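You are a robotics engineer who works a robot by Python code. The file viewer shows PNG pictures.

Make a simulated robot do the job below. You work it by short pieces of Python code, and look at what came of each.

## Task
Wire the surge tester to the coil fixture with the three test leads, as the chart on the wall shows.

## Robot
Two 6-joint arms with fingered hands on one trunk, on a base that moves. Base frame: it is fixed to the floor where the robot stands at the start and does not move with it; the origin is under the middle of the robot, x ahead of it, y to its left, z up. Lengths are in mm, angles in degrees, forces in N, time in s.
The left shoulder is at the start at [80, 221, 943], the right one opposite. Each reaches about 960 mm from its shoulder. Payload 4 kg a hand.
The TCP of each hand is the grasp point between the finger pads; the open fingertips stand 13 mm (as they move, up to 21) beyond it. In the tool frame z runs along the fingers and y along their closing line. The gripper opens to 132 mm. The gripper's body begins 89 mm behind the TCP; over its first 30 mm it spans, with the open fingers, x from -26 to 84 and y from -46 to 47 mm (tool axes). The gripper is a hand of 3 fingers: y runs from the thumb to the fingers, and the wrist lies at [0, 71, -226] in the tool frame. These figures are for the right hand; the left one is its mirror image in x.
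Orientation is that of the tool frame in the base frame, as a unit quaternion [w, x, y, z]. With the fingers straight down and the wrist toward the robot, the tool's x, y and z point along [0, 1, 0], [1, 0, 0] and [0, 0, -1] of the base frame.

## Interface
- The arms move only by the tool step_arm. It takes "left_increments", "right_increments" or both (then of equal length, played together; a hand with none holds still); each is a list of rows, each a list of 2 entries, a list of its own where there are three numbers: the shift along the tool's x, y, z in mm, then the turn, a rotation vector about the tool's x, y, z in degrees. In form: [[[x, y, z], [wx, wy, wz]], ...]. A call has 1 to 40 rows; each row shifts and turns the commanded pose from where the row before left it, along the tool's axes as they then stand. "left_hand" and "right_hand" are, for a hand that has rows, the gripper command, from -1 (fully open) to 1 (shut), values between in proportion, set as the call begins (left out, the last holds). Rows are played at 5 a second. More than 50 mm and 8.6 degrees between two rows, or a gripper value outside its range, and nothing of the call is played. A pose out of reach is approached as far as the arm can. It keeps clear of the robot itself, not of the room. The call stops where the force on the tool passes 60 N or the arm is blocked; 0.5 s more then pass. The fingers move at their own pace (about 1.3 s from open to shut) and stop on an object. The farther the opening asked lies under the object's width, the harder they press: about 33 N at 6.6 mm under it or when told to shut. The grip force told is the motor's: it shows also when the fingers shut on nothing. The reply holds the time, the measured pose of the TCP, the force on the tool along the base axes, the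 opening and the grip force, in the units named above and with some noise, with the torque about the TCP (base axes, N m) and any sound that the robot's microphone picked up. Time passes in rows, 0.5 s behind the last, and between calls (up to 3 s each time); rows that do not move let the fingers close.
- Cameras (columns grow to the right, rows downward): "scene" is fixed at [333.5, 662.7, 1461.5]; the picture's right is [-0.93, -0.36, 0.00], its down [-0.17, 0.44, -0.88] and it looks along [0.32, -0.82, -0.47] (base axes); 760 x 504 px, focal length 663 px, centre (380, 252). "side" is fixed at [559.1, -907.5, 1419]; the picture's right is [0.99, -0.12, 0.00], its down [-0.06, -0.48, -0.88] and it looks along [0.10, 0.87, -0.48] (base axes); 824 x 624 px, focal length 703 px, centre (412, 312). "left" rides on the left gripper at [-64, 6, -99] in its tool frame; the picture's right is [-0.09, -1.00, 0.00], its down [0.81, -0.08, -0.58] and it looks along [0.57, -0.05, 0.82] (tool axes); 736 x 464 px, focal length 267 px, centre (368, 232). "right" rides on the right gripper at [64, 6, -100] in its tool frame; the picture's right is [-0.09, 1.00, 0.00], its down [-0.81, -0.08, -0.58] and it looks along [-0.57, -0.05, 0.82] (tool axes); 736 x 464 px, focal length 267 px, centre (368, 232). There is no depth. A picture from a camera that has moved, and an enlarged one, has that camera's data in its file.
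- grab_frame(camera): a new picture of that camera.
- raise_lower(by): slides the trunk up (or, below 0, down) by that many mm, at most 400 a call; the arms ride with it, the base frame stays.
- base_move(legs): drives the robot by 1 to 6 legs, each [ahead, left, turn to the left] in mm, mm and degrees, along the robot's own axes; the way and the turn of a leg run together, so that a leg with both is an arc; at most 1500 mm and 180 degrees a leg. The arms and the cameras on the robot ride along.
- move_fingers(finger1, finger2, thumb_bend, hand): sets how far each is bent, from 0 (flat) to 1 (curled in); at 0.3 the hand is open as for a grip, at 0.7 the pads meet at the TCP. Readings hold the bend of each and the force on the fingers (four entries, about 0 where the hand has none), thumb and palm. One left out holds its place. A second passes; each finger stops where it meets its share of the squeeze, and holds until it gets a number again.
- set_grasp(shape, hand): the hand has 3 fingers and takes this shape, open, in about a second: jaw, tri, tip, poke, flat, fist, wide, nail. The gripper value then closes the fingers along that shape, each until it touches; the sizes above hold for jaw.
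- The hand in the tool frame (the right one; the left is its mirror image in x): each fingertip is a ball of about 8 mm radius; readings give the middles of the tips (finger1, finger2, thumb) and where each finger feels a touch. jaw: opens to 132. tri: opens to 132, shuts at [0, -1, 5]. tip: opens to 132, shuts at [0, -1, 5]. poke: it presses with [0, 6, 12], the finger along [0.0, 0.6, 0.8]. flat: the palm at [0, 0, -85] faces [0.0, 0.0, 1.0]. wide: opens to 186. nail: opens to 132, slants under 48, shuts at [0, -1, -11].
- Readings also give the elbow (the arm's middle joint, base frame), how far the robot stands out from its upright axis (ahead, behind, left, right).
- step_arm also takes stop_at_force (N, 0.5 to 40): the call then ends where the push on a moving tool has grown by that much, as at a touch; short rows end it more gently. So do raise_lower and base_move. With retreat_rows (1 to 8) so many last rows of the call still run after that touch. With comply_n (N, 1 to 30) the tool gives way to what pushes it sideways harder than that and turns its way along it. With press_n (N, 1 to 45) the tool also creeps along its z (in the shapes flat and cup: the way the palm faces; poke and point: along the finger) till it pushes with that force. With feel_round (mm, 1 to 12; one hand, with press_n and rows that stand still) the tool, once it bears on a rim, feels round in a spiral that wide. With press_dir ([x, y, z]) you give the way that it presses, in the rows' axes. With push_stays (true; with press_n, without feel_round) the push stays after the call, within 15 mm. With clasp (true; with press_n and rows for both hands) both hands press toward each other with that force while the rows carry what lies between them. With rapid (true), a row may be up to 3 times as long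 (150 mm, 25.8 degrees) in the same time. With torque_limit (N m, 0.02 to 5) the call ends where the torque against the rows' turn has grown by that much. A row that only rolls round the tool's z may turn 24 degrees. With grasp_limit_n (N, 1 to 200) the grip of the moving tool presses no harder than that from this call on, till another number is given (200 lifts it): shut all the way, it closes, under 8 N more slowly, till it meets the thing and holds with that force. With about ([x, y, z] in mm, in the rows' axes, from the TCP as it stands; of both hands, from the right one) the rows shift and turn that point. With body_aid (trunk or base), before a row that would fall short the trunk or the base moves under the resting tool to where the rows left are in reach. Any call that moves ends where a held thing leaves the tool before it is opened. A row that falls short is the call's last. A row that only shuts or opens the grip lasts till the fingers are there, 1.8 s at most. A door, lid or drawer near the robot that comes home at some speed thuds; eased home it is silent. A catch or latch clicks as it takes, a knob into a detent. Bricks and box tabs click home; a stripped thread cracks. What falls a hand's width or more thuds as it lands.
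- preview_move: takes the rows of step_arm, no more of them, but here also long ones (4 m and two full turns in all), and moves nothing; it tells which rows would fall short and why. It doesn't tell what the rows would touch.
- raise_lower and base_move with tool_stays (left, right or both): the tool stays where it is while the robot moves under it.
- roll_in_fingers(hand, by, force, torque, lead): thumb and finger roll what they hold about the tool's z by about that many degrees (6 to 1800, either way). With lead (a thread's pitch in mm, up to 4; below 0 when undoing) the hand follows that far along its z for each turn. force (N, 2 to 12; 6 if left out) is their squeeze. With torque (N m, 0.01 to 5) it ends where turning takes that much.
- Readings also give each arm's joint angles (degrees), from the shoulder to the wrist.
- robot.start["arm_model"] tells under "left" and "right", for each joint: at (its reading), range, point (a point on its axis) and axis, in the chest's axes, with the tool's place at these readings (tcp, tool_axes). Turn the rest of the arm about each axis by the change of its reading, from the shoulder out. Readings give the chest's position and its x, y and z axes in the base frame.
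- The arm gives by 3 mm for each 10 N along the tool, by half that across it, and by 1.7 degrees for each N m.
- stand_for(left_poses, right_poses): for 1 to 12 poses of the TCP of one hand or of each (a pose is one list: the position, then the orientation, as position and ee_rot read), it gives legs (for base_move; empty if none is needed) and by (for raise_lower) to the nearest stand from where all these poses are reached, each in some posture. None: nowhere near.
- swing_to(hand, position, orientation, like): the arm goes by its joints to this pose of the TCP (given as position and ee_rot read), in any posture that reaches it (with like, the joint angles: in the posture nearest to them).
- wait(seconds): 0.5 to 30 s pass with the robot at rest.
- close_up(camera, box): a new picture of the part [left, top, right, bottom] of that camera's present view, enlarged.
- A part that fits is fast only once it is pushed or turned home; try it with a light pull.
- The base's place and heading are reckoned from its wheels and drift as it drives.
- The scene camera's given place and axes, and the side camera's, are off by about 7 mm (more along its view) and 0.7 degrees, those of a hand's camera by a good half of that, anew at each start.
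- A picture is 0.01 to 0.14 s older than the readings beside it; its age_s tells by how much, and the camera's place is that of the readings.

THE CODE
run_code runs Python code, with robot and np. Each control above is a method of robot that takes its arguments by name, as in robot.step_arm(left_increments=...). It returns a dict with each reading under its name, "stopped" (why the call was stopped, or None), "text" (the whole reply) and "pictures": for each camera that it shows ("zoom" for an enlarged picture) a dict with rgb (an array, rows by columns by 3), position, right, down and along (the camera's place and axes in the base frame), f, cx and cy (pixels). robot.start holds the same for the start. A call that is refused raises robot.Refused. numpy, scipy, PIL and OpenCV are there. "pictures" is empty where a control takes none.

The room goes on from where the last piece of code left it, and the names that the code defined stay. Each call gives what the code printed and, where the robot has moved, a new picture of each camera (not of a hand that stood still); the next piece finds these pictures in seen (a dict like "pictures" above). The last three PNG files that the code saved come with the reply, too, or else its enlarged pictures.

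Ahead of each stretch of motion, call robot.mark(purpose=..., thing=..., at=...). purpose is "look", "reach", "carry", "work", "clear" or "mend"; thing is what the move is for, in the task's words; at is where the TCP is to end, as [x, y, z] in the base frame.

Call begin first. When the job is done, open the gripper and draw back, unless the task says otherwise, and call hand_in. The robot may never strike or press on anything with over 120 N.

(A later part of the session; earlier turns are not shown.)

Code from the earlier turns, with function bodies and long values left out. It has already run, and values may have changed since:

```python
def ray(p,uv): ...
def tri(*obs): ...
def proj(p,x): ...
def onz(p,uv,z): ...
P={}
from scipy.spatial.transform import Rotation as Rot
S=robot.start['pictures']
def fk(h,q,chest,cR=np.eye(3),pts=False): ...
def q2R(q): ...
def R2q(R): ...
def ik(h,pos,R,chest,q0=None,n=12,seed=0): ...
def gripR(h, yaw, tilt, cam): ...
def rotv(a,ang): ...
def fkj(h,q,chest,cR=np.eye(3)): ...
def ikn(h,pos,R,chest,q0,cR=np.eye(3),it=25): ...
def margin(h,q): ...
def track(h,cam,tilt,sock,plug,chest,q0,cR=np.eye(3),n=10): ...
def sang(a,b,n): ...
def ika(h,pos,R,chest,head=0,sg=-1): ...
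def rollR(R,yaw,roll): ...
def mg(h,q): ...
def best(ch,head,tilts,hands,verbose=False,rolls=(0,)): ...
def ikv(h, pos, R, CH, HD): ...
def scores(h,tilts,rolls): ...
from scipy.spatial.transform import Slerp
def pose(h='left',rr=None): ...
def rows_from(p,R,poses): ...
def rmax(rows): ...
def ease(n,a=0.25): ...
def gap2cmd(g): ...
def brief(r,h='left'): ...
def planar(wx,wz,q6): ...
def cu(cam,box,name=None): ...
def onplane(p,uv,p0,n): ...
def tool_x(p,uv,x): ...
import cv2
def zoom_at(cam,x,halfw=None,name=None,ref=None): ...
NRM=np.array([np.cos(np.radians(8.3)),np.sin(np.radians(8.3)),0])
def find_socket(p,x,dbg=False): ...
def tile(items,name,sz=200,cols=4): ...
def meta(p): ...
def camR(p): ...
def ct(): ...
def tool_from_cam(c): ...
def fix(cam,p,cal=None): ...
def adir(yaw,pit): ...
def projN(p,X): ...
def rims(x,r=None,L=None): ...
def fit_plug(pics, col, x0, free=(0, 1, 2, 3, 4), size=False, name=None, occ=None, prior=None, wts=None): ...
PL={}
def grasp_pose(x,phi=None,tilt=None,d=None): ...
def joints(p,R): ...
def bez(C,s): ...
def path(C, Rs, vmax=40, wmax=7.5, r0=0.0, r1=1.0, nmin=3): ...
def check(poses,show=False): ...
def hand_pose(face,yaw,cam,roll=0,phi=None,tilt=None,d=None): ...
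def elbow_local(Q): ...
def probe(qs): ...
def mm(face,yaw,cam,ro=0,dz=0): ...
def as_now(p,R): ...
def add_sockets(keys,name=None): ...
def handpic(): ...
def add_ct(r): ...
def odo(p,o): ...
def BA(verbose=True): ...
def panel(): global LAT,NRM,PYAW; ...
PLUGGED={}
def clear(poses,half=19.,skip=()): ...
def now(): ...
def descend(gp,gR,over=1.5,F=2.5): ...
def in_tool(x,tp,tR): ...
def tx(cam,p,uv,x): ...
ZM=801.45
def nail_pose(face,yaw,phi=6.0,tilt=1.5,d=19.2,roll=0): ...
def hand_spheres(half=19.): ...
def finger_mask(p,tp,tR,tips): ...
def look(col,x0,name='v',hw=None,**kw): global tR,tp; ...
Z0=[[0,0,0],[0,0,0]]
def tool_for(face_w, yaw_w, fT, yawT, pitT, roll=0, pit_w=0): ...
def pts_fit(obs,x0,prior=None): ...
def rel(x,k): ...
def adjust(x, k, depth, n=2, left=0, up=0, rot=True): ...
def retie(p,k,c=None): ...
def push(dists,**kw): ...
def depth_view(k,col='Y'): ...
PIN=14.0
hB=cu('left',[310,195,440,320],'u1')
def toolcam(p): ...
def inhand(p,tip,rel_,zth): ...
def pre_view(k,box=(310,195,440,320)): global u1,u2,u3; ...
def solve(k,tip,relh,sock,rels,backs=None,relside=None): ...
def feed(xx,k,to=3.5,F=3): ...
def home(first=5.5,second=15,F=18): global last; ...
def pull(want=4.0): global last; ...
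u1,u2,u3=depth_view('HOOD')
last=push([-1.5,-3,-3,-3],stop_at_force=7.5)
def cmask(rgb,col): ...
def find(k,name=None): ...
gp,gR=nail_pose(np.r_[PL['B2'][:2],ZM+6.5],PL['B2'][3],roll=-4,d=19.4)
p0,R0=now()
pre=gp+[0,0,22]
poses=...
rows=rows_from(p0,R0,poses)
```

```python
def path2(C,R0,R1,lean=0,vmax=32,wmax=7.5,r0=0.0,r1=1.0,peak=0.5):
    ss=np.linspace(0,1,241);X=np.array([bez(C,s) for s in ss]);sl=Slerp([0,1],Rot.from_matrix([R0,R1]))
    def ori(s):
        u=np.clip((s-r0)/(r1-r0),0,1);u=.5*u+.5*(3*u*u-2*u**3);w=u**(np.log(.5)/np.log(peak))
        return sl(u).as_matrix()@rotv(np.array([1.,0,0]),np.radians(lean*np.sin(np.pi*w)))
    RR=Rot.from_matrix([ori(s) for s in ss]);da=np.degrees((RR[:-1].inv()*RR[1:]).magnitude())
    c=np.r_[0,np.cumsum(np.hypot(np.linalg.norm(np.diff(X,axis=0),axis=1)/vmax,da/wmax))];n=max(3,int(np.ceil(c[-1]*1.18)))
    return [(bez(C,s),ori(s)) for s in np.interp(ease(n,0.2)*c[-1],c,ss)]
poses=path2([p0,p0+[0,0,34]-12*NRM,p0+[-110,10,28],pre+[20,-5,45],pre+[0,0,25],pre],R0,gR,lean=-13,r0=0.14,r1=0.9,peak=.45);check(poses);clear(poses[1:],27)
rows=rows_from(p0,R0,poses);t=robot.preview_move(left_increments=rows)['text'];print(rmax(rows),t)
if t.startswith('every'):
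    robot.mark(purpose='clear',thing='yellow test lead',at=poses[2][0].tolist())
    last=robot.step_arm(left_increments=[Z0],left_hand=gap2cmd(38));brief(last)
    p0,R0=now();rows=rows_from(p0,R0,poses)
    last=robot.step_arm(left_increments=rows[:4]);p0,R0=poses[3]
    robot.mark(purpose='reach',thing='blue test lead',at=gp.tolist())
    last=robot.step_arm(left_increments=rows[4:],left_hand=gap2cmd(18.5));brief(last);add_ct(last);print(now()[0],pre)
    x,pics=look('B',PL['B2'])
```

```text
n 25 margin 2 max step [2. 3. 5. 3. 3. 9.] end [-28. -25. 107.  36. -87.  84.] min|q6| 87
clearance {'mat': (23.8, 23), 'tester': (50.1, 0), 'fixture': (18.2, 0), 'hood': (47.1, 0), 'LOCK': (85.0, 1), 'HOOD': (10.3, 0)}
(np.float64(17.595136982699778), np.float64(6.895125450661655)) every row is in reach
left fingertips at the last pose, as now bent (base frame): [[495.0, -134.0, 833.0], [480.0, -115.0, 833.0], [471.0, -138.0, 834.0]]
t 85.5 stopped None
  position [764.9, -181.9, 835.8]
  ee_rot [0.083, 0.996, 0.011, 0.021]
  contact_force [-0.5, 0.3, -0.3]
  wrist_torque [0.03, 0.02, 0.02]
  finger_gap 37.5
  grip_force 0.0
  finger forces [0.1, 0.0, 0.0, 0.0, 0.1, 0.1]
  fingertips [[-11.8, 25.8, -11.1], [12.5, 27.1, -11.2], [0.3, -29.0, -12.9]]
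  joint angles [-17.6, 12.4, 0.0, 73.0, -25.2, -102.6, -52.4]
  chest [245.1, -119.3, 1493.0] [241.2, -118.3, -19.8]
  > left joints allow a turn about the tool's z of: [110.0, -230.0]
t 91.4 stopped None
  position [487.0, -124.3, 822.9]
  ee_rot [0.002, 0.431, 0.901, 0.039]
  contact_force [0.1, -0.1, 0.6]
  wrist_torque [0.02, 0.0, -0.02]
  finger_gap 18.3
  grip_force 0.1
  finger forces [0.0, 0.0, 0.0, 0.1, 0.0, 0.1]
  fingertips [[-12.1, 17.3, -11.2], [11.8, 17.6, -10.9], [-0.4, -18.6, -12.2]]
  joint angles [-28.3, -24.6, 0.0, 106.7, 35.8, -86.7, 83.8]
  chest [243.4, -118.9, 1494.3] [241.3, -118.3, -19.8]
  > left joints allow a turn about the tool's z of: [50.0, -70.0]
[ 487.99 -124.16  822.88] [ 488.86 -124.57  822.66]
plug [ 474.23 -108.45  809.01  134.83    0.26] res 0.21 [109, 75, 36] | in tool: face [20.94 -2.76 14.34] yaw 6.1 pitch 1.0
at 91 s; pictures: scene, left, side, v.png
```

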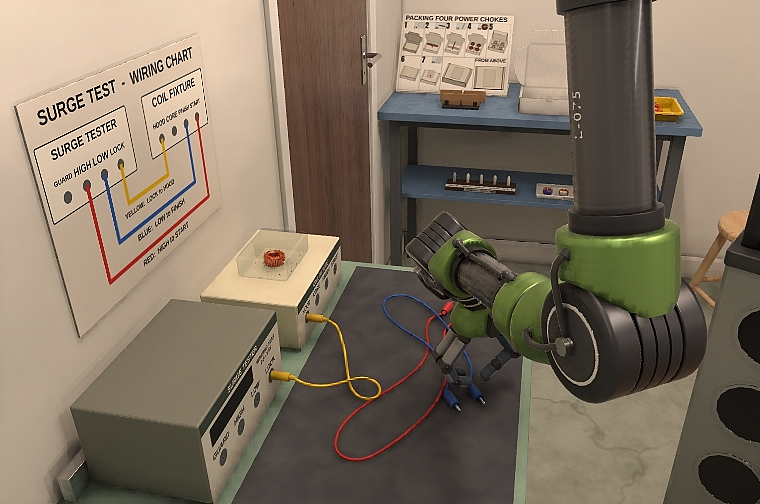

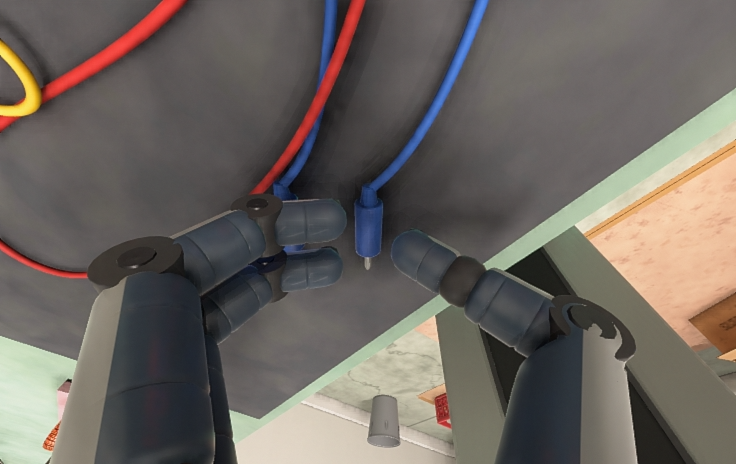

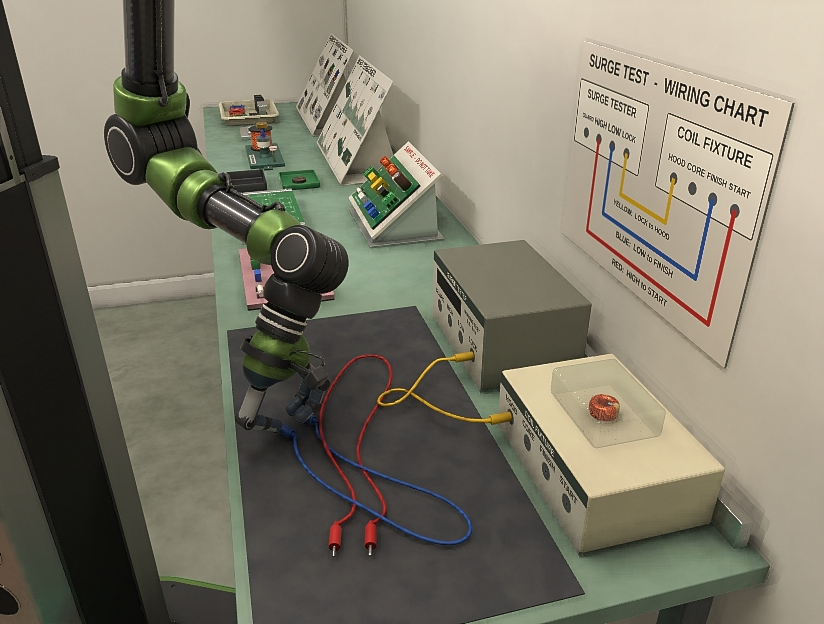

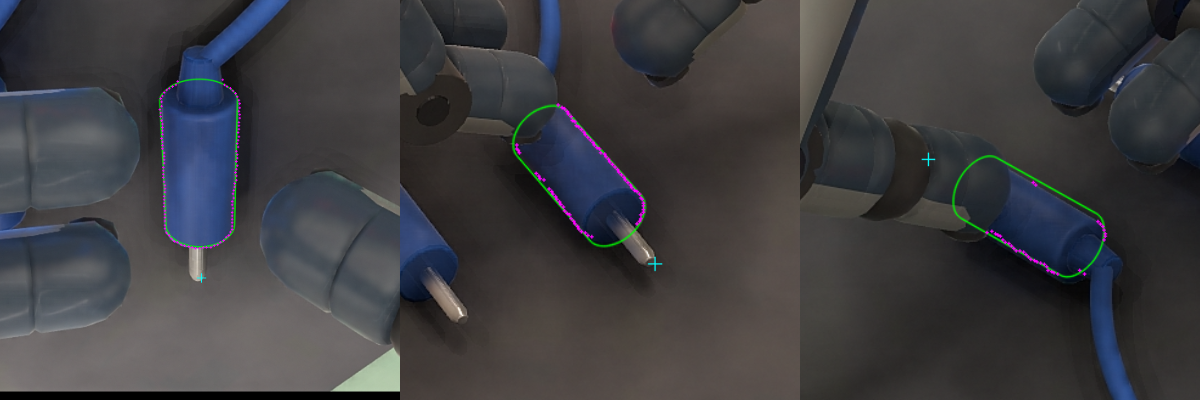

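```python
COL='B'
def go_down(x,roll=0,d=19.4,lat=None,tilt=1.5,h_end=2.5):
    global last,gp,gR
    gp,gR=nail_pose(np.r_[x[:2],ZM+6.5],x[3],roll=roll,d=d,tilt=tilt);a=adir(x[3],0);n=np.array([a[1],-a[0],0]);ft=np.array(last['left_fingertips'])
    L=[(gp+gR@t-x[:3])@n for t in ft]
    if lat is not None: gp=gp+(lat-L[1])*n
    gp[2]+=18*np.sin(np.radians(abs(roll)))+.4;print('tips lateral',[round((gp+gR@t-x[:3])@n,1) for t in ft])
    p0,R0=now();H=p0[2]-gp[2];sl=Slerp([0,1],Rot.from_matrix([R0,gR]))
    ps=[(np.r_[p0[:2]+(gp-p0)[:2]*s,gp[2]+h],sl(s).as_matrix()) for s,h in [(.6,H-(H-9)*.3),(1,H-(H-9)*.68),(1,9),(1,5),(1,h_end)]]
    last=robot.step_arm(left_increments=rows_from(p0,R0,ps),stop_at_force=2.5);brief(last);add_ct(last);print(now()[0],gp)
go_down(x,roll=-4,lat=15.5)
x,pics=look('B',x)
hA=cu('left',[310,195,440,320],'u1');g2=zoom_at('scene',x[:3]+[25,5,8],name='g2',halfw=36,ref=fix('scene',S['scene']))
```

```text
tips lateral [np.float64(12.7), np.float64(15.5), np.float64(-21.8)]
t 93.0 stopped None
  position [486.8, -127.0, 803.3]
  ee_rot [0.002, 0.431, 0.901, 0.039]
  contact_force [0.0, 0.1, 0.0]
  wrist_torque [-0.03, 0.0, 0.01]
  finger_gap 18.3
  grip_force 0.1
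  finger forces [0.0, 0.1, 0.0, 0.0, 0.0, 0.0]
  fingertips [[-12.1, 17.3, -11.2], [11.8, 17.6, -10.9], [-0.4, -18.6, -12.2]]
  joint angles [-28.7, -23.7, 0.0, 102.9, 36.0, -84.1, 82.5]
  chest [243.4, -119.0, 1494.3] [241.3, -118.3, -19.8]
  > left joints allow a turn about the tool's z of: [60.0, -70.0]
[ 488.44 -126.35  803.47] [ 487.12 -124.79  802.31]
plug [ 477.15 -109.94  810.06  134.52   -0.64] res 0.16 [101, 61, 15] | in tool: face [20.57  0.25 -5.79] yaw 5.8 pitch 2.0
at 93 s; pictures: scene, left, side, v.png, u1.png, g2.png
```

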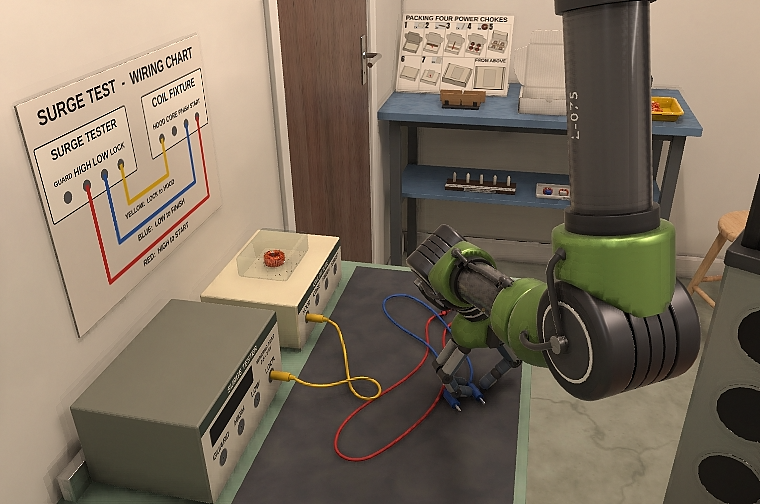

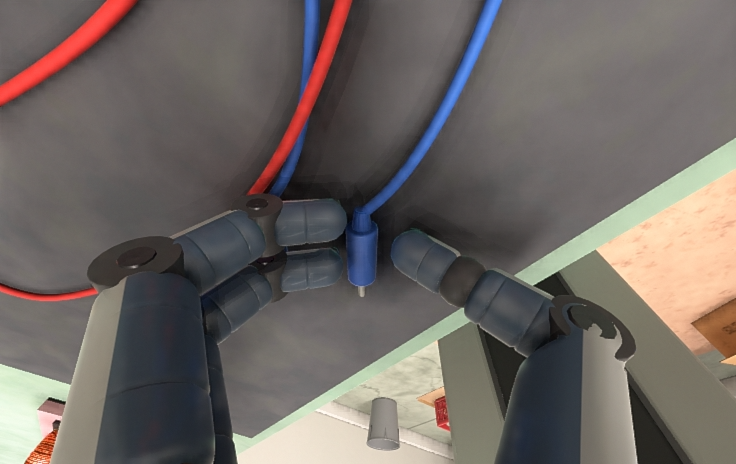

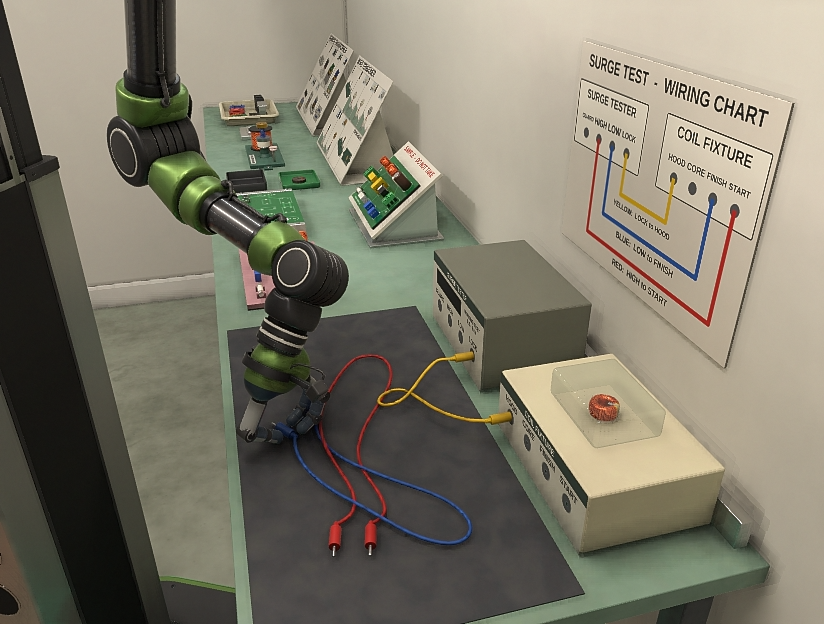

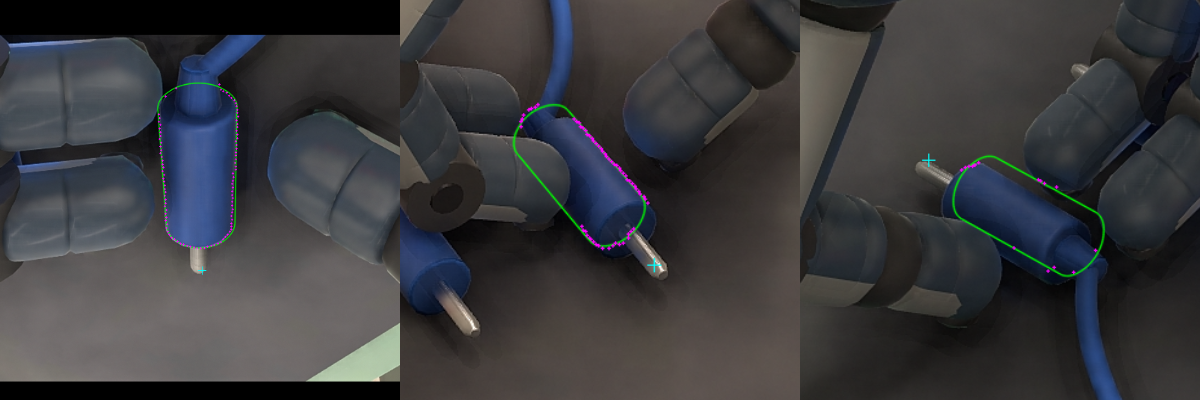

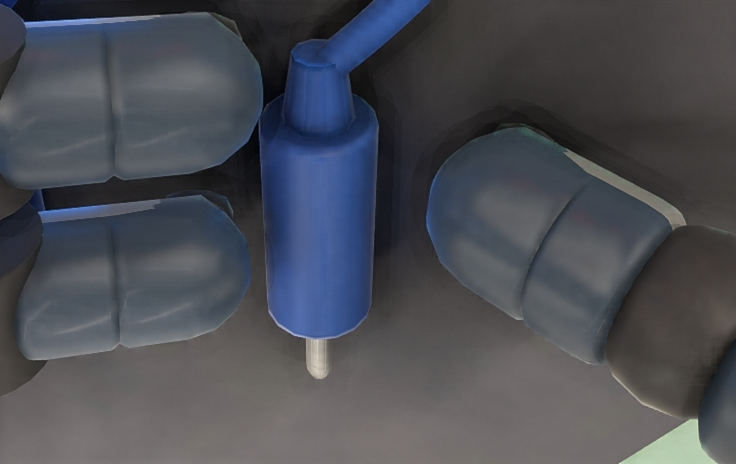

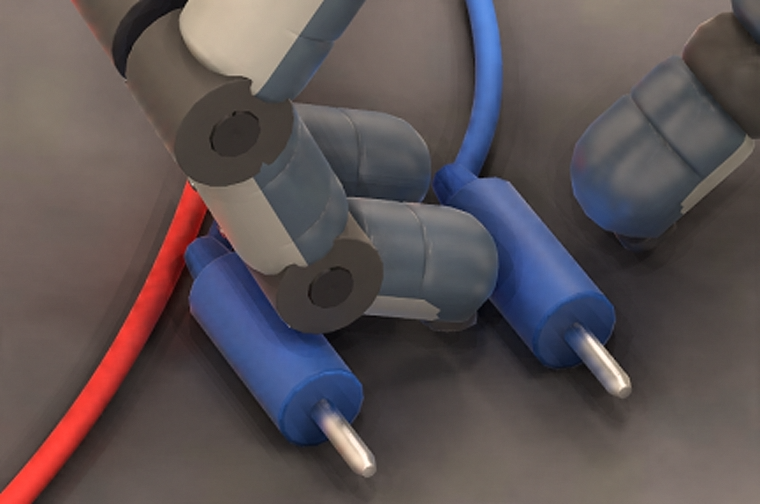

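```python
inhand(hA,(319,379),(312,54),-4.8)
def grab(n=3):
    global last,hA
    last=robot.step_arm(left_increments=[Z0]*n,press_n=3);print(last['left_position'],last['left_contact_force'],last['left_finger forces'])
    last=robot.step_arm(left_increments=[Z0]*2,left_hand=1,grasp_limit_n=5,press_n=3);brief(last);add_ct(last);print(now()[0])
    hA=cu('left',[310,195,440,320],'u1')
grab()
g2=zoom_at('scene',PL['B2'][:3]+[25,5,8],name='g2',halfw=36,ref=fix('scene',S['scene']));g3=zoom_at('side',PL['B2'][:3]+[15,-5,5],name='g3',halfw=36,ref=fix('side',S['side']))
```

```text
in hand [22.3   0.78 -4.49  5.37  0.78]
[486.8, -125.2, 800.9] [0.1, -1.1, 2.9] [0.0, 3.6, 0.1, 0.1, 0.0, 0.0]
t 95.2 stopped None
  position [486.9, -125.6, 800.5]
  ee_rot [0.0, 0.432, 0.901, 0.038]
  contact_force [0.6, 0.1, 0.9]
  wrist_torque [0.02, -0.05, 0.0]
  finger_gap 5.6
  grip_force 5.1
  finger forces [2.2, 3.4, 0.0, 0.1, 4.7, 0.0]
  fingertips [[-11.9, 10.0, -10.9], [12.3, 11.5, -10.5], [0.4, -10.8, -11.5]]
  joint angles [-28.5, -23.5, 0.0, 102.4, 36.1, -84.2, 82.3]
  chest [243.4, -118.8, 1494.3] [241.3, -118.3, -19.8]
  > left joints allow a turn about the tool's z of: [60.0, -70.0]
[ 487.63 -124.73  801.1 ]
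at 95 s; pictures: scene, left, side, u1.png, g2.png, g3.png
```

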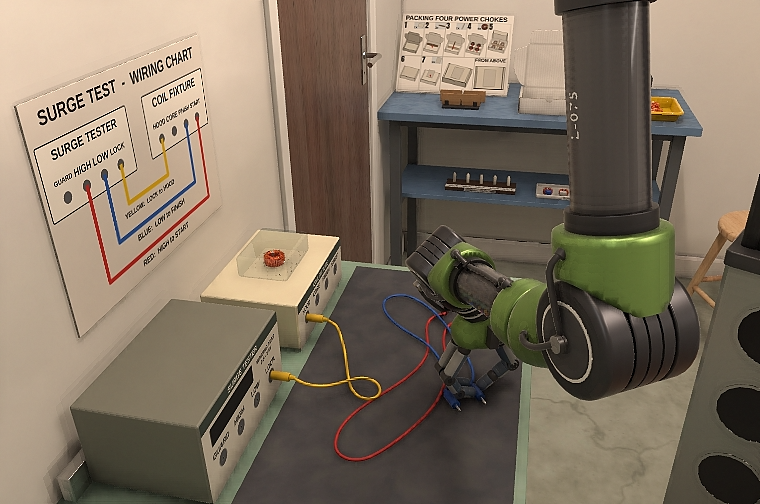

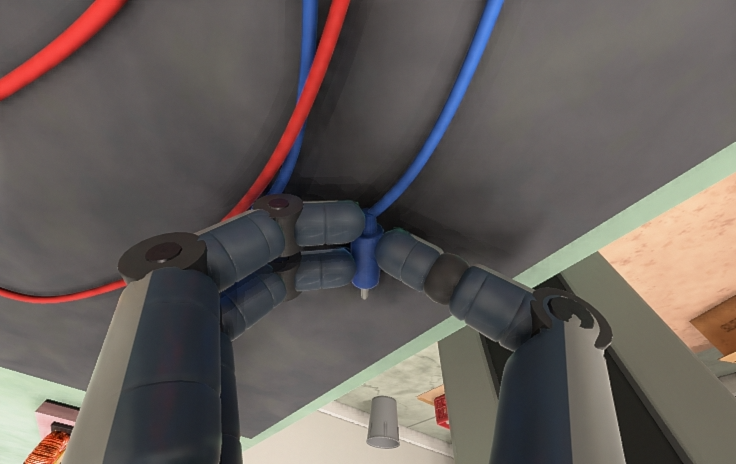

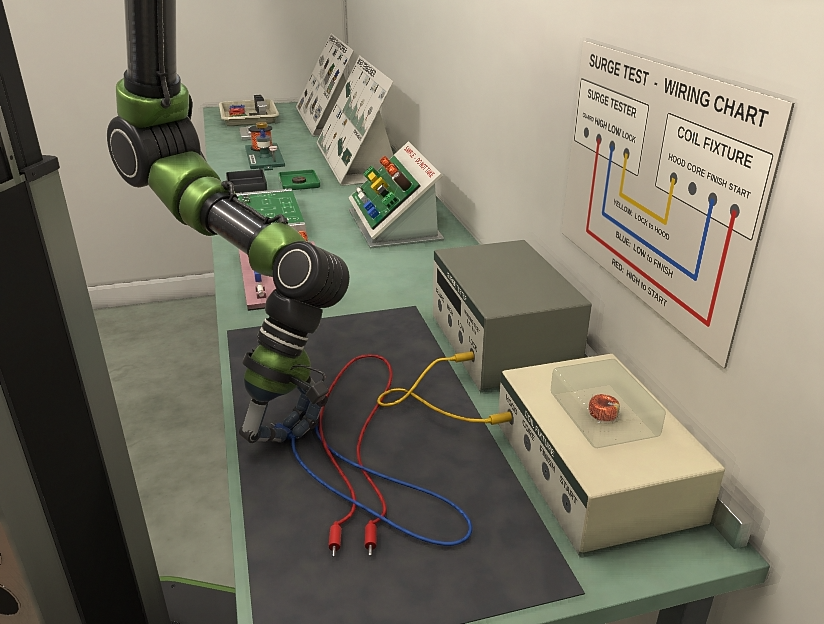

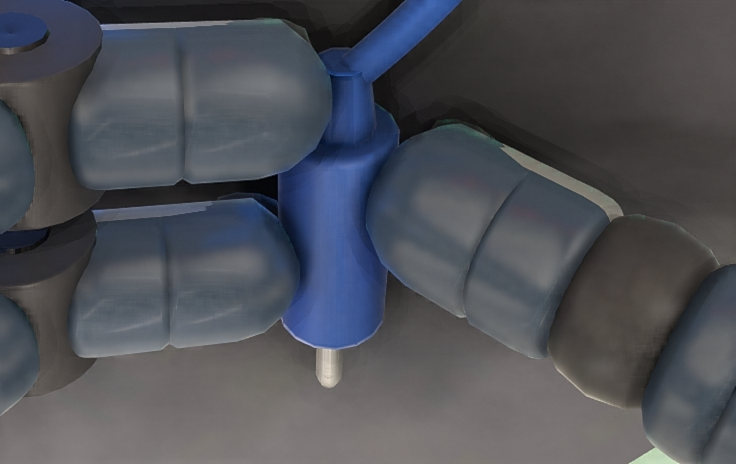

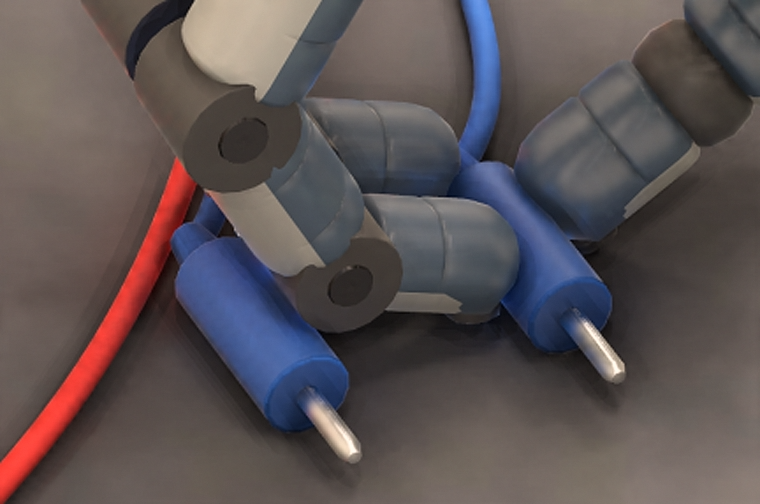

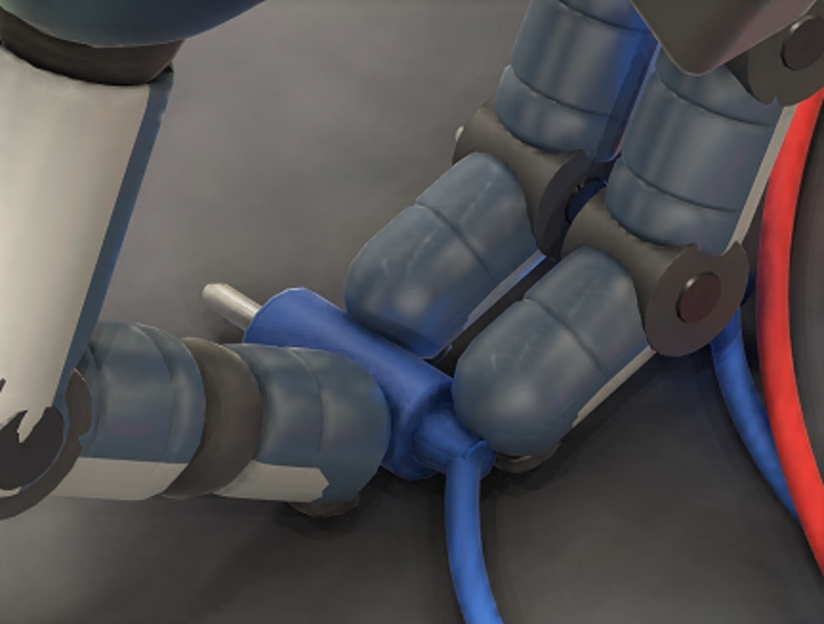

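```python
def lift(k,extra=(0,0,0)):
    global last,hB
    robot.mark(purpose='carry',thing={'Y':'yellow','R':'red','B':'blue'}[COL]+' test lead',at=(P[k]-21*NRM-[0,0,7]).tolist())
    p0,R0=now();e=np.array(extra,float)
    last=robot.step_arm(left_increments=rows_from(p0,R0,[(p0+[0,0,5],R0),(p0+[0,0,13]+.3*e,R0),(p0+[0,0,20]+e,R0)]));brief(last);add_ct(last)
    hB=cu('left',[310,195,440,320],'u1');return now()[0]-p0
dp=lift('LOW')
c_=np.array(last['left_position'])+[0,0,7]
g2=zoom_at('scene',c_,name='g2',halfw=30,ref=fix('scene',S['scene']));g3=zoom_at('side',c_,name='g3',halfw=32,ref=fix('side',S['side']))
```

```text
t 96.4 stopped None
  position [486.4, -126.7, 821.8]
  ee_rot [-0.001, 0.432, 0.901, 0.038]
  contact_force [0.5, -0.6, -0.4]
  wrist_torque [-0.02, -0.02, 0.0]
  finger_gap 5.3
  grip_force 4.9
  finger forces [1.9, 2.3, 0.0, 0.1, 4.1, 0.1]
  fingertips [[-11.9, 10.0, -10.9], [12.1, 10.7, -11.1], [0.4, -10.8, -11.5]]
  joint angles [-28.5, -24.4, 0.0, 106.5, 36.1, -86.8, 84.2]
  chest [243.3, -118.9, 1494.3] [241.2, -118.3, -19.8]
  > left joints allow a turn about the tool's z of: [50.0, -70.0]
at 96 s; pictures: scene, left, side, u1.png, g2.png, g3.png
```

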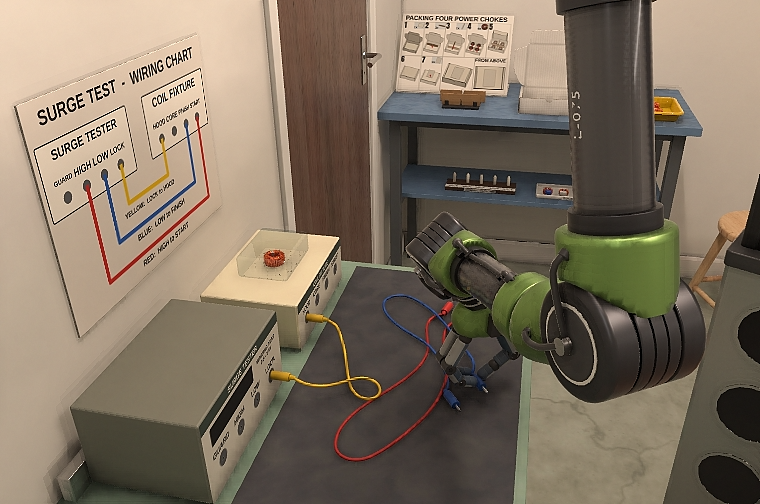

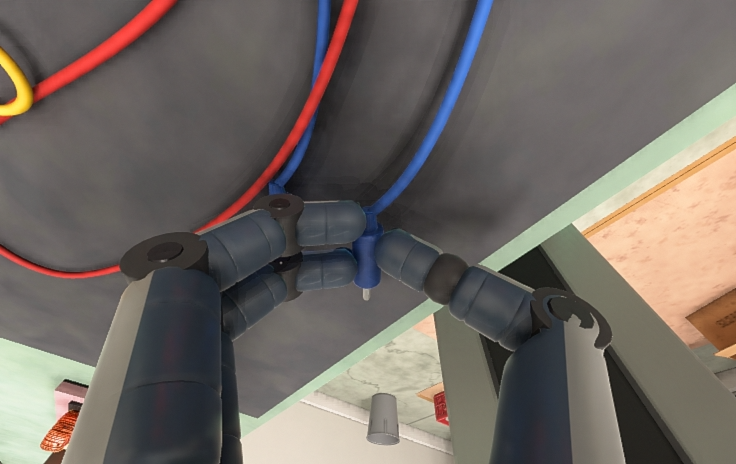

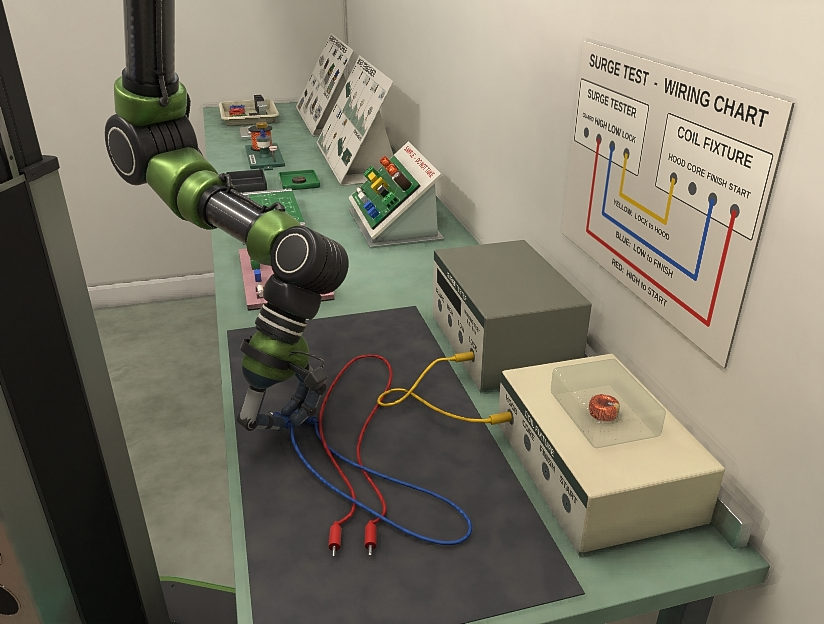

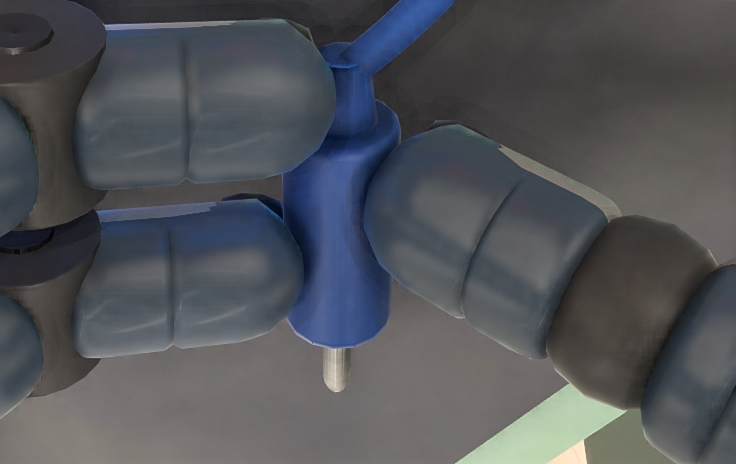

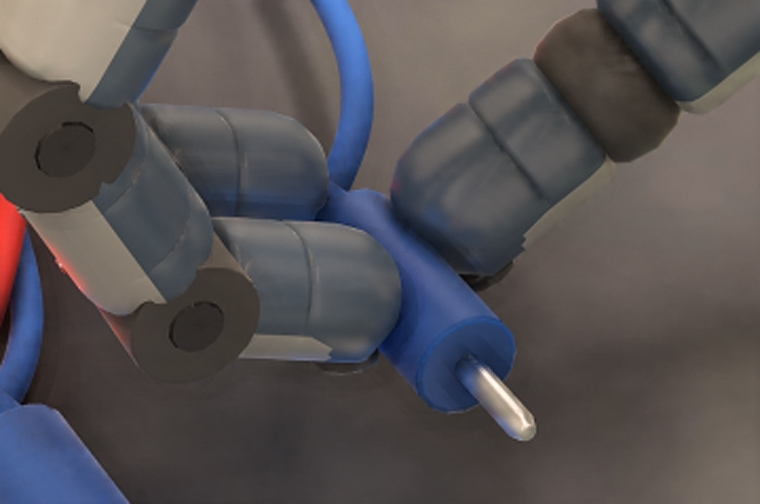

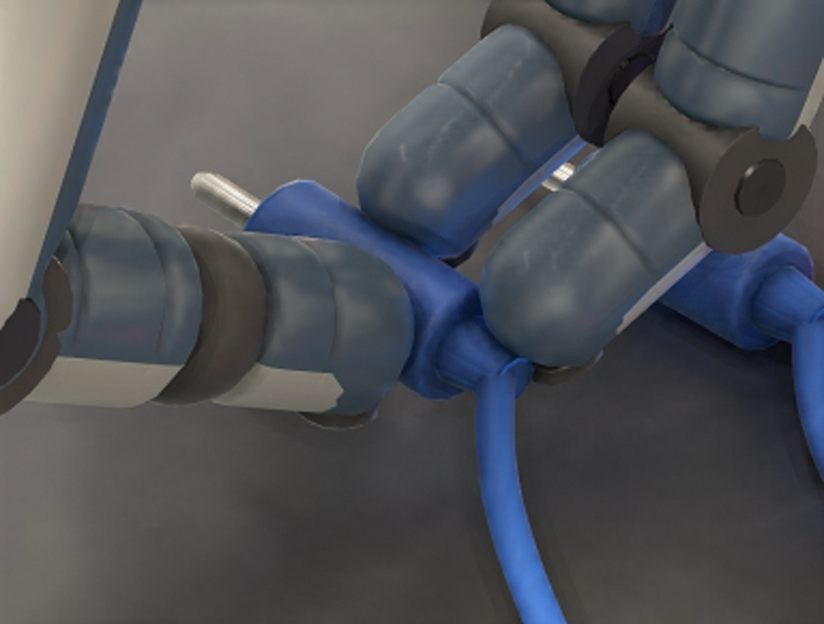

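```python
def inhand3(tip,relh,others,x0):
    q=fix('left',hB);ob=[(q,14.35,np.array(tip,float),.4),(q,-36,np.array(relh,float),.4)]+[(p,s,np.array(uv,float),.3) for p,s,uv in others]
    xx,f=pts_fit(ob,x0);t_,R_=tool_from_cam(hB);t2,_=now();f_,a_=in_tool(xx,t2,R_);zth=(f_-a_*f_[0]/a_[0])[2]
    print(xx,f,'in tool',f_,np.degrees([np.arctan2(-a_[1],a_[0]),np.arcsin(a_[2])]),'zth',zth);return inhand(hB,tip,relh,zth)
IH=inhand3((337,392),(338,55),[(fix('scene',g2),13.6,(526,432)),(fix('side',g3),13.6,(198,181)),(fix('side',g3),-36,(517,378))],PL['B2']+[0,0,20,0,0])
ip,iR=tool_for(P['LOW']-(PIN+4)*NRM,PYAW,*IH,roll=-8);p0,R0=now()
poses=path2([p0,p0+[10,-5,35],np.array([610,-150,862]),np.array([620,-10,868]),ip-70*NRM+[0,0,5],ip-25*NRM,ip],R0,iR,lean=-15,vmax=22,r0=0.05,r1=0.85,peak=.55);check(poses,True);clear(poses,13)
clear([tool_for(P['LOW'],PYAW,*IH,roll=-8)],13);clear([tool_for(P['LOW'],PYAW,*IH,roll=-8)],20)
rows=rows_from(p0,R0,poses);print(rmax(rows),robot.preview_move(left_increments=rows)['text'])
```

```text
[ 472.41 -109.85  828.22  134.32    3.46] [ 2.14 -0.96  1.23 -0.91  0.02  1.24  0.31 -2.18  0.82 -0.54] in tool [22.1  -1.12 -5.6 ] [ 5.47 -1.84] zth -4.890254785278027
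in hand [22.54 -1.53 -5.67  5.05 -1.97]
n 28 margin 5 max step [ 3.  2.  2.  3.  4. 10.] end [  9.  -6.  94. -31. -97. -78.] min|q6| 88
[ 488.33 -126.43  824.66] [-28. -24. 106.  36. -88.  84.]
[ 493.6  -127.62  831.35] [-27. -24. 107.  36. -89.  84.]
[ 501.42 -128.27  837.  ] [-27. -23. 108.  35. -92.  82.]
[ 511.97 -127.73  842.18] [-26. -21. 108.  33. -96.  78.]
[ 523.87 -125.47  846.49] [-25. -20. 108.  31. -99.  74.]
[ 535.77 -121.51  849.82] [ -24.  -20.  108.   29. -102.   68.]
[ 546.96 -116.23  852.3 ] [ -23.  -19.  109.   26. -105.   62.]
[ 557.43 -109.86  854.14] [ -22.  -19.  109.   22. -107.   55.]
[ 567.23 -102.61  855.46] [ -21.  -20.  110.   19. -109.   48.]
[576.41 -94.64 856.34] [ -19.  -20.  110.   16. -109.   40.]
[585.05 -86.1  856.84] [ -17.  -21.  111.   12. -110.   32.]
[593.22 -77.12 857.01] [ -15.  -21.  111.    9. -110.   23.]
[600.98 -67.8  856.87] [ -12.  -22.  111.    6. -110.   13.]
[608.42 -58.25 856.44] [  -8.  -22.  111.    2. -110.    4.]
[615.59 -48.61 855.74] [  -5.  -22.  111.   -1. -109.   -6.]
[622.57 -38.96 854.79] [  -2.  -21.  111.   -4. -109.  -16.]
[629.43 -29.44 853.6 ] [   1.  -20.  110.   -7. -108.  -25.]
[636.25 -20.15 852.2 ] [   3.  -19.  109.  -10. -108.  -34.]
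[643.12 -11.2  850.6 ] [   5.  -18.  108.  -13. -107.  -42.]
[650.16  -2.69 848.82] [   6.  -16.  106.  -16. -106.  -50.]
[657.52   5.28 846.89] [   7.  -15.  105.  -19. -105.  -57.]
[665.38  12.64 844.82] [   7.  -13.  103.  -23. -104.  -63.]
[674.03  19.28 842.66] [   7.  -12.  101.  -26. -102.  -68.]
[683.48  24.85 840.56] [   7.  -11.   99.  -29. -100.  -73.]
[694.12  29.3  838.66] [  7.  -9.  98. -31. -98. -76.]
[707.24  32.74 837.14] [  8.  -7.  96. -31. -97. -77.]
[715.76  34.17 836.72] [  9.  -6.  94. -31. -97. -78.]
[718.69  34.59 836.69] [  9.  -6.  94. -31. -97. -78.]
clearance {'mat': (26.9, 0), 'tester': (14.6, 27), 'fixture': (114.9, 27), 'hood': (176.0, 27), 'LOCK': (13.1, 27), 'HOOD': (146.2, 12)}
clearance {'mat': (37.8, 0), 'tester': (-1.1, 0), 'fixture': (111.9, 0), 'hood': (171.1, 0), 'LOCK': (13.1, 0), 'HOOD': (152.9, 0)}
clearance {'mat': (36.8, 0), 'tester': (-1.1, 0), 'fixture': (108.6, 0), 'hood': (167.8, 0), 'LOCK': (9.5, 0), 'HOOD': (149.7, 0)}
(np.float64(13.647996202096737), np.float64(6.174881629021794)) every row is in reach
left fingertips at the last pose, as now bent (base frame): [[706.0, 28.0, 849.0], [730.0, 28.0, 849.0], [717.0, 50.0, 847.0]]
at 96 s; pictures: scene, side
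```

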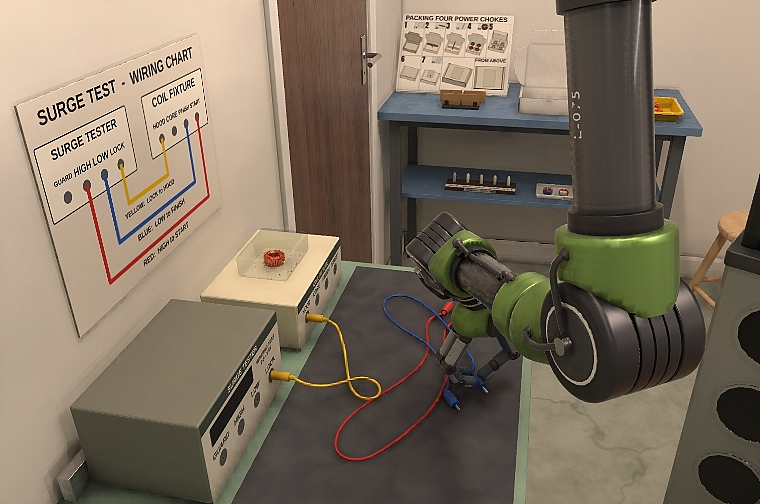

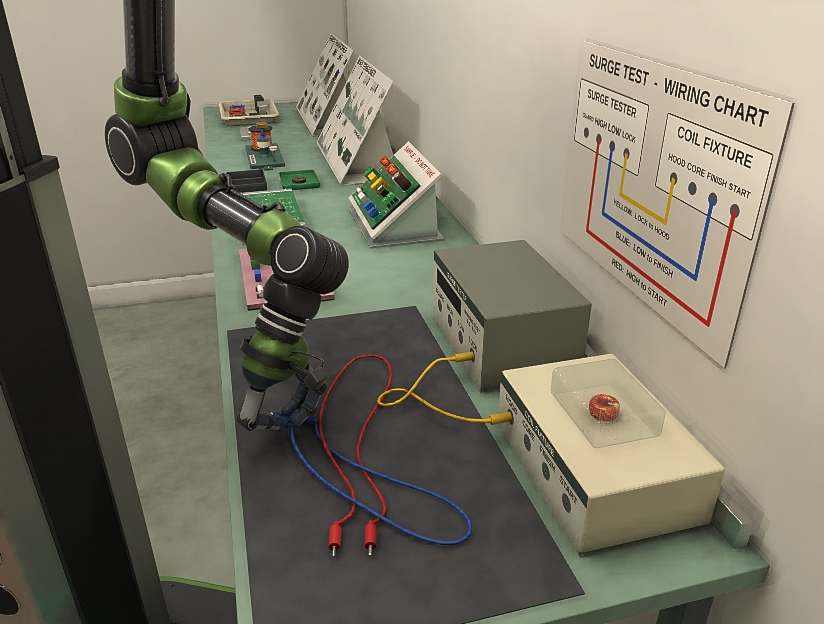

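```python
ip,iR=tool_for(P['LOW']-(PIN+4.5)*NRM-[0,0,.6],PYAW,*IH,roll=-8,pit_w=2.5)
poses=path2([p0,p0+[10,-5,35],np.array([610,-150,862]),np.array([620,-10,868]),ip-70*NRM+[0,0,5],ip-25*NRM,ip],R0,iR,lean=-15,vmax=22,r0=0.05,r1=0.85,peak=.55);check(poses);clear(poses,13)
last=robot.step_arm(left_increments=rows_from(p0,R0,poses));brief(last);add_ct(last);print(now()[0],ip)
pre_view('LOW')
```

```text
n 28 margin 5 max step [ 3.  2.  2.  3.  4. 10.] end [  8.  -7.  95. -31. -95. -76.] min|q6| 88
clearance {'mat': (26.9, 0), 'tester': (18.3, 27), 'fixture': (115.5, 27), 'hood': (176.9, 27), 'LOCK': (12.3, 27), 'HOOD': (146.4, 12)}
t 102.3 stopped None
  position [716.8, 36.7, 835.4]
  ee_rot [0.068, 0.997, 0.027, 0.014]
  contact_force [0.8, 0.4, 0.8]
  wrist_torque [0.02, -0.01, -0.01]
  finger_gap 5.1
  grip_force 4.5
  finger forces [2.2, 2.2, 0.0, 0.0, 3.8, 0.0]
  fingertips [[-11.9, 10.0, -10.9], [12.1, 10.7, -11.1], [0.4, -10.8, -11.5]]
  joint angles [8.3, -8.0, 0.0, 96.3, -31.5, -95.0, -75.8]
  chest [244.7, -119.0, 1494.9] [241.3, -118.3, -19.8]
  > left joints allow a turn about the tool's z of: [80.0, -40.0]
[716.75  36.75 834.53] [718.43  34.56 835.11]
socket [318.23 417.16] [316.65 424.94]
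at 102 s; pictures: scene, left, side, u1.png, u2.png, u3.png
```

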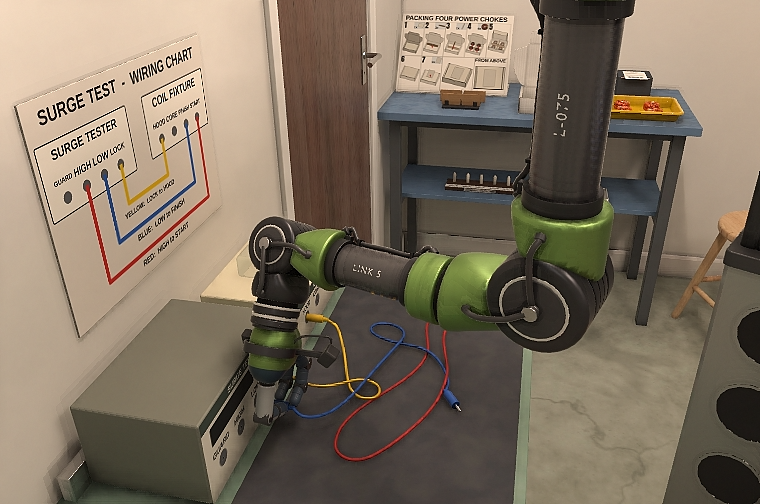

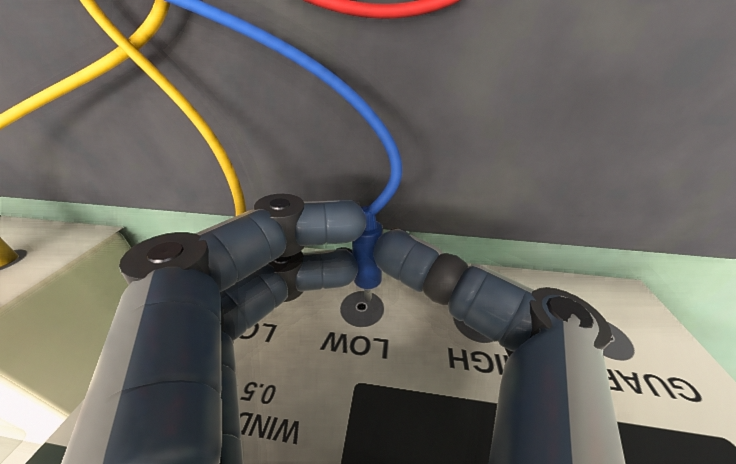

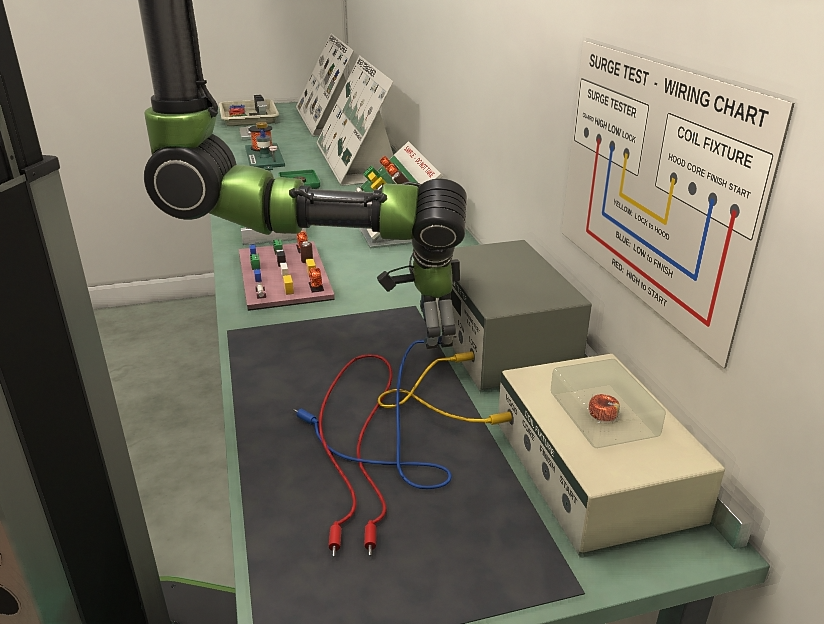

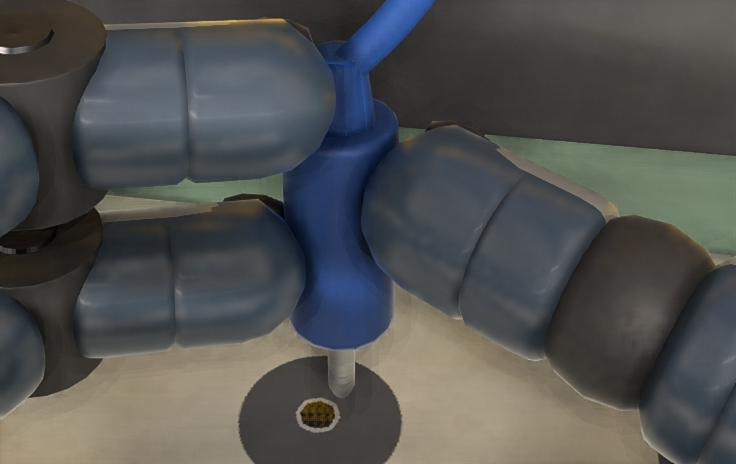

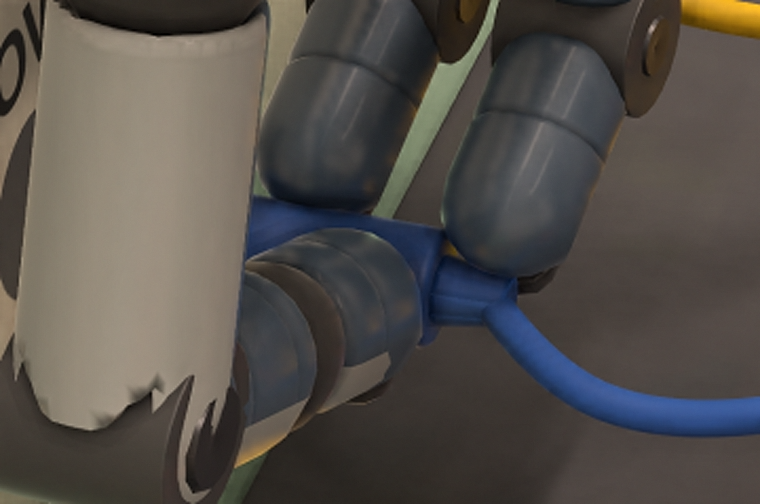

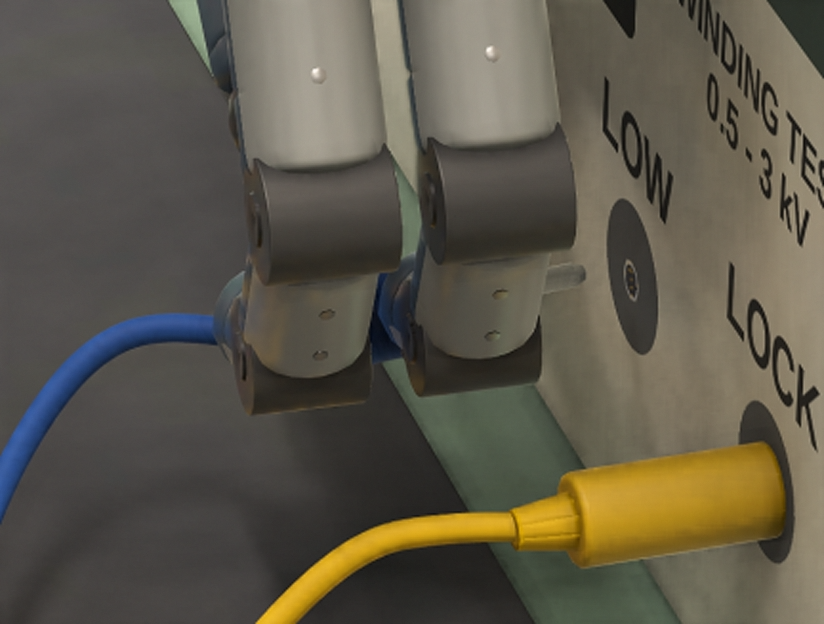

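```python
def solve(k,tip,relh,sock,rels=None,backs=None,relside=None,tipside=None,tipscene=None):
    q1=retie(u1,k,sock);q2=fix('scene',u2);q3=fix('side',u3);ob=[(q1,14.35,np.array(tip,float),.2),(q1,-36,np.array(relh,float),.2)]
    for q,s,uv,sg in [(q2,-35.6,rels,.3),(q2,-28,backs,.5),(q3,-36,relside,.3),(q3,14,tipside,.3),(q2,14,tipscene,.3)]:
        if uv is not None: ob.append((q,s,np.array(uv,float),sg))
    xx,f=pts_fit(ob,np.r_[P[k]-18*NRM,PYAW,0]);print(xx,f);rel(xx,k);t_,R_=tool_from_cam(u1);f_,a_=in_tool(xx,t_,R_);print('in tool',f_,np.degrees([np.arctan2(-a_[1],a_[0]),np.arcsin(a_[2])]));return xx
print(proj(fix('side',u3),P['LOW']))
xx=solve('LOW',(342,397),(335,53),(318,414.5),(503,301),(435,290))
xx=solve('LOW',(342,397),(335,53),(318,414.5),(503,301),(435,290),tipside=(585,274))
```

```text
[631.27 280.72]
camera shift [0.83 0.1  1.07]
[739.53  40.84 841.29   9.64   3.79] [ 0.01  0.   -0.08  0.31  0.13  0.33  0.41 -0.06]
tip rel socket: in -5.3 left 3.3 up 0.6 | yaw err 1.4 pitch 3.8
in tool [23.2  -1.82 -7.33] [ 6.17 -3.18]
camera shift [0.83 0.1  1.07]
[739.46  40.82 841.19   9.56   3.5 ] [-0.04 -0.87  0.03  0.21  0.32  0.22  0.52 -0.08  1.1  -1.19]
tip rel socket: in -5.4 left 3.3 up 0.4 | yaw err 1.4 pitch 3.5
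in tool [23.14 -1.81 -7.24] [ 6.14 -2.88]
at 102 s; pictures: none, as the robot has not moved
```

```python
x_=xx.copy();tip=xx[:3]+14*adir(xx[3],xx[4]);x_[4]=0.7;x_[:3]=tip-14*adir(x_[3],x_[4])
rows,ps=adjust(x_,'LOW',-1.8,n=3)
last=robot.step_arm(left_increments=rows,stop_at_force=2.5);brief(last);add_ct(last);print(now()[0],ps[-1][0])
pre_view('LOW')
```

```text
t 103.3 stopped None
  position [720.2, 34.7, 836.0]
  ee_rot [0.069, 0.997, 0.015, 0.009]
  contact_force [-0.1, -0.2, 0.1]
  wrist_torque [-0.02, 0.0, -0.01]
  finger_gap 5.1
  grip_force 4.9
  finger forces [2.3, 2.1, 0.1, 0.0, 3.8, 0.1]
  fingertips [[-11.9, 10.0, -10.9], [12.1, 10.7, -11.1], [0.4, -10.8, -11.5]]
  joint angles [8.2, -7.2, 0.0, 95.6, -31.4, -94.8, -77.2]
  chest [244.9, -119.0, 1494.9] [241.3, -118.3, -19.8]
  > left joints allow a turn about the tool's z of: [80.0, -40.0]
[720.81  34.72 835.66] [720.51  34.85 834.54]
socket [346.39 400.53] [344.14 398.83]
at 103 s; pictures: scene, left, side, u1.png, u2.png, u3.png
```

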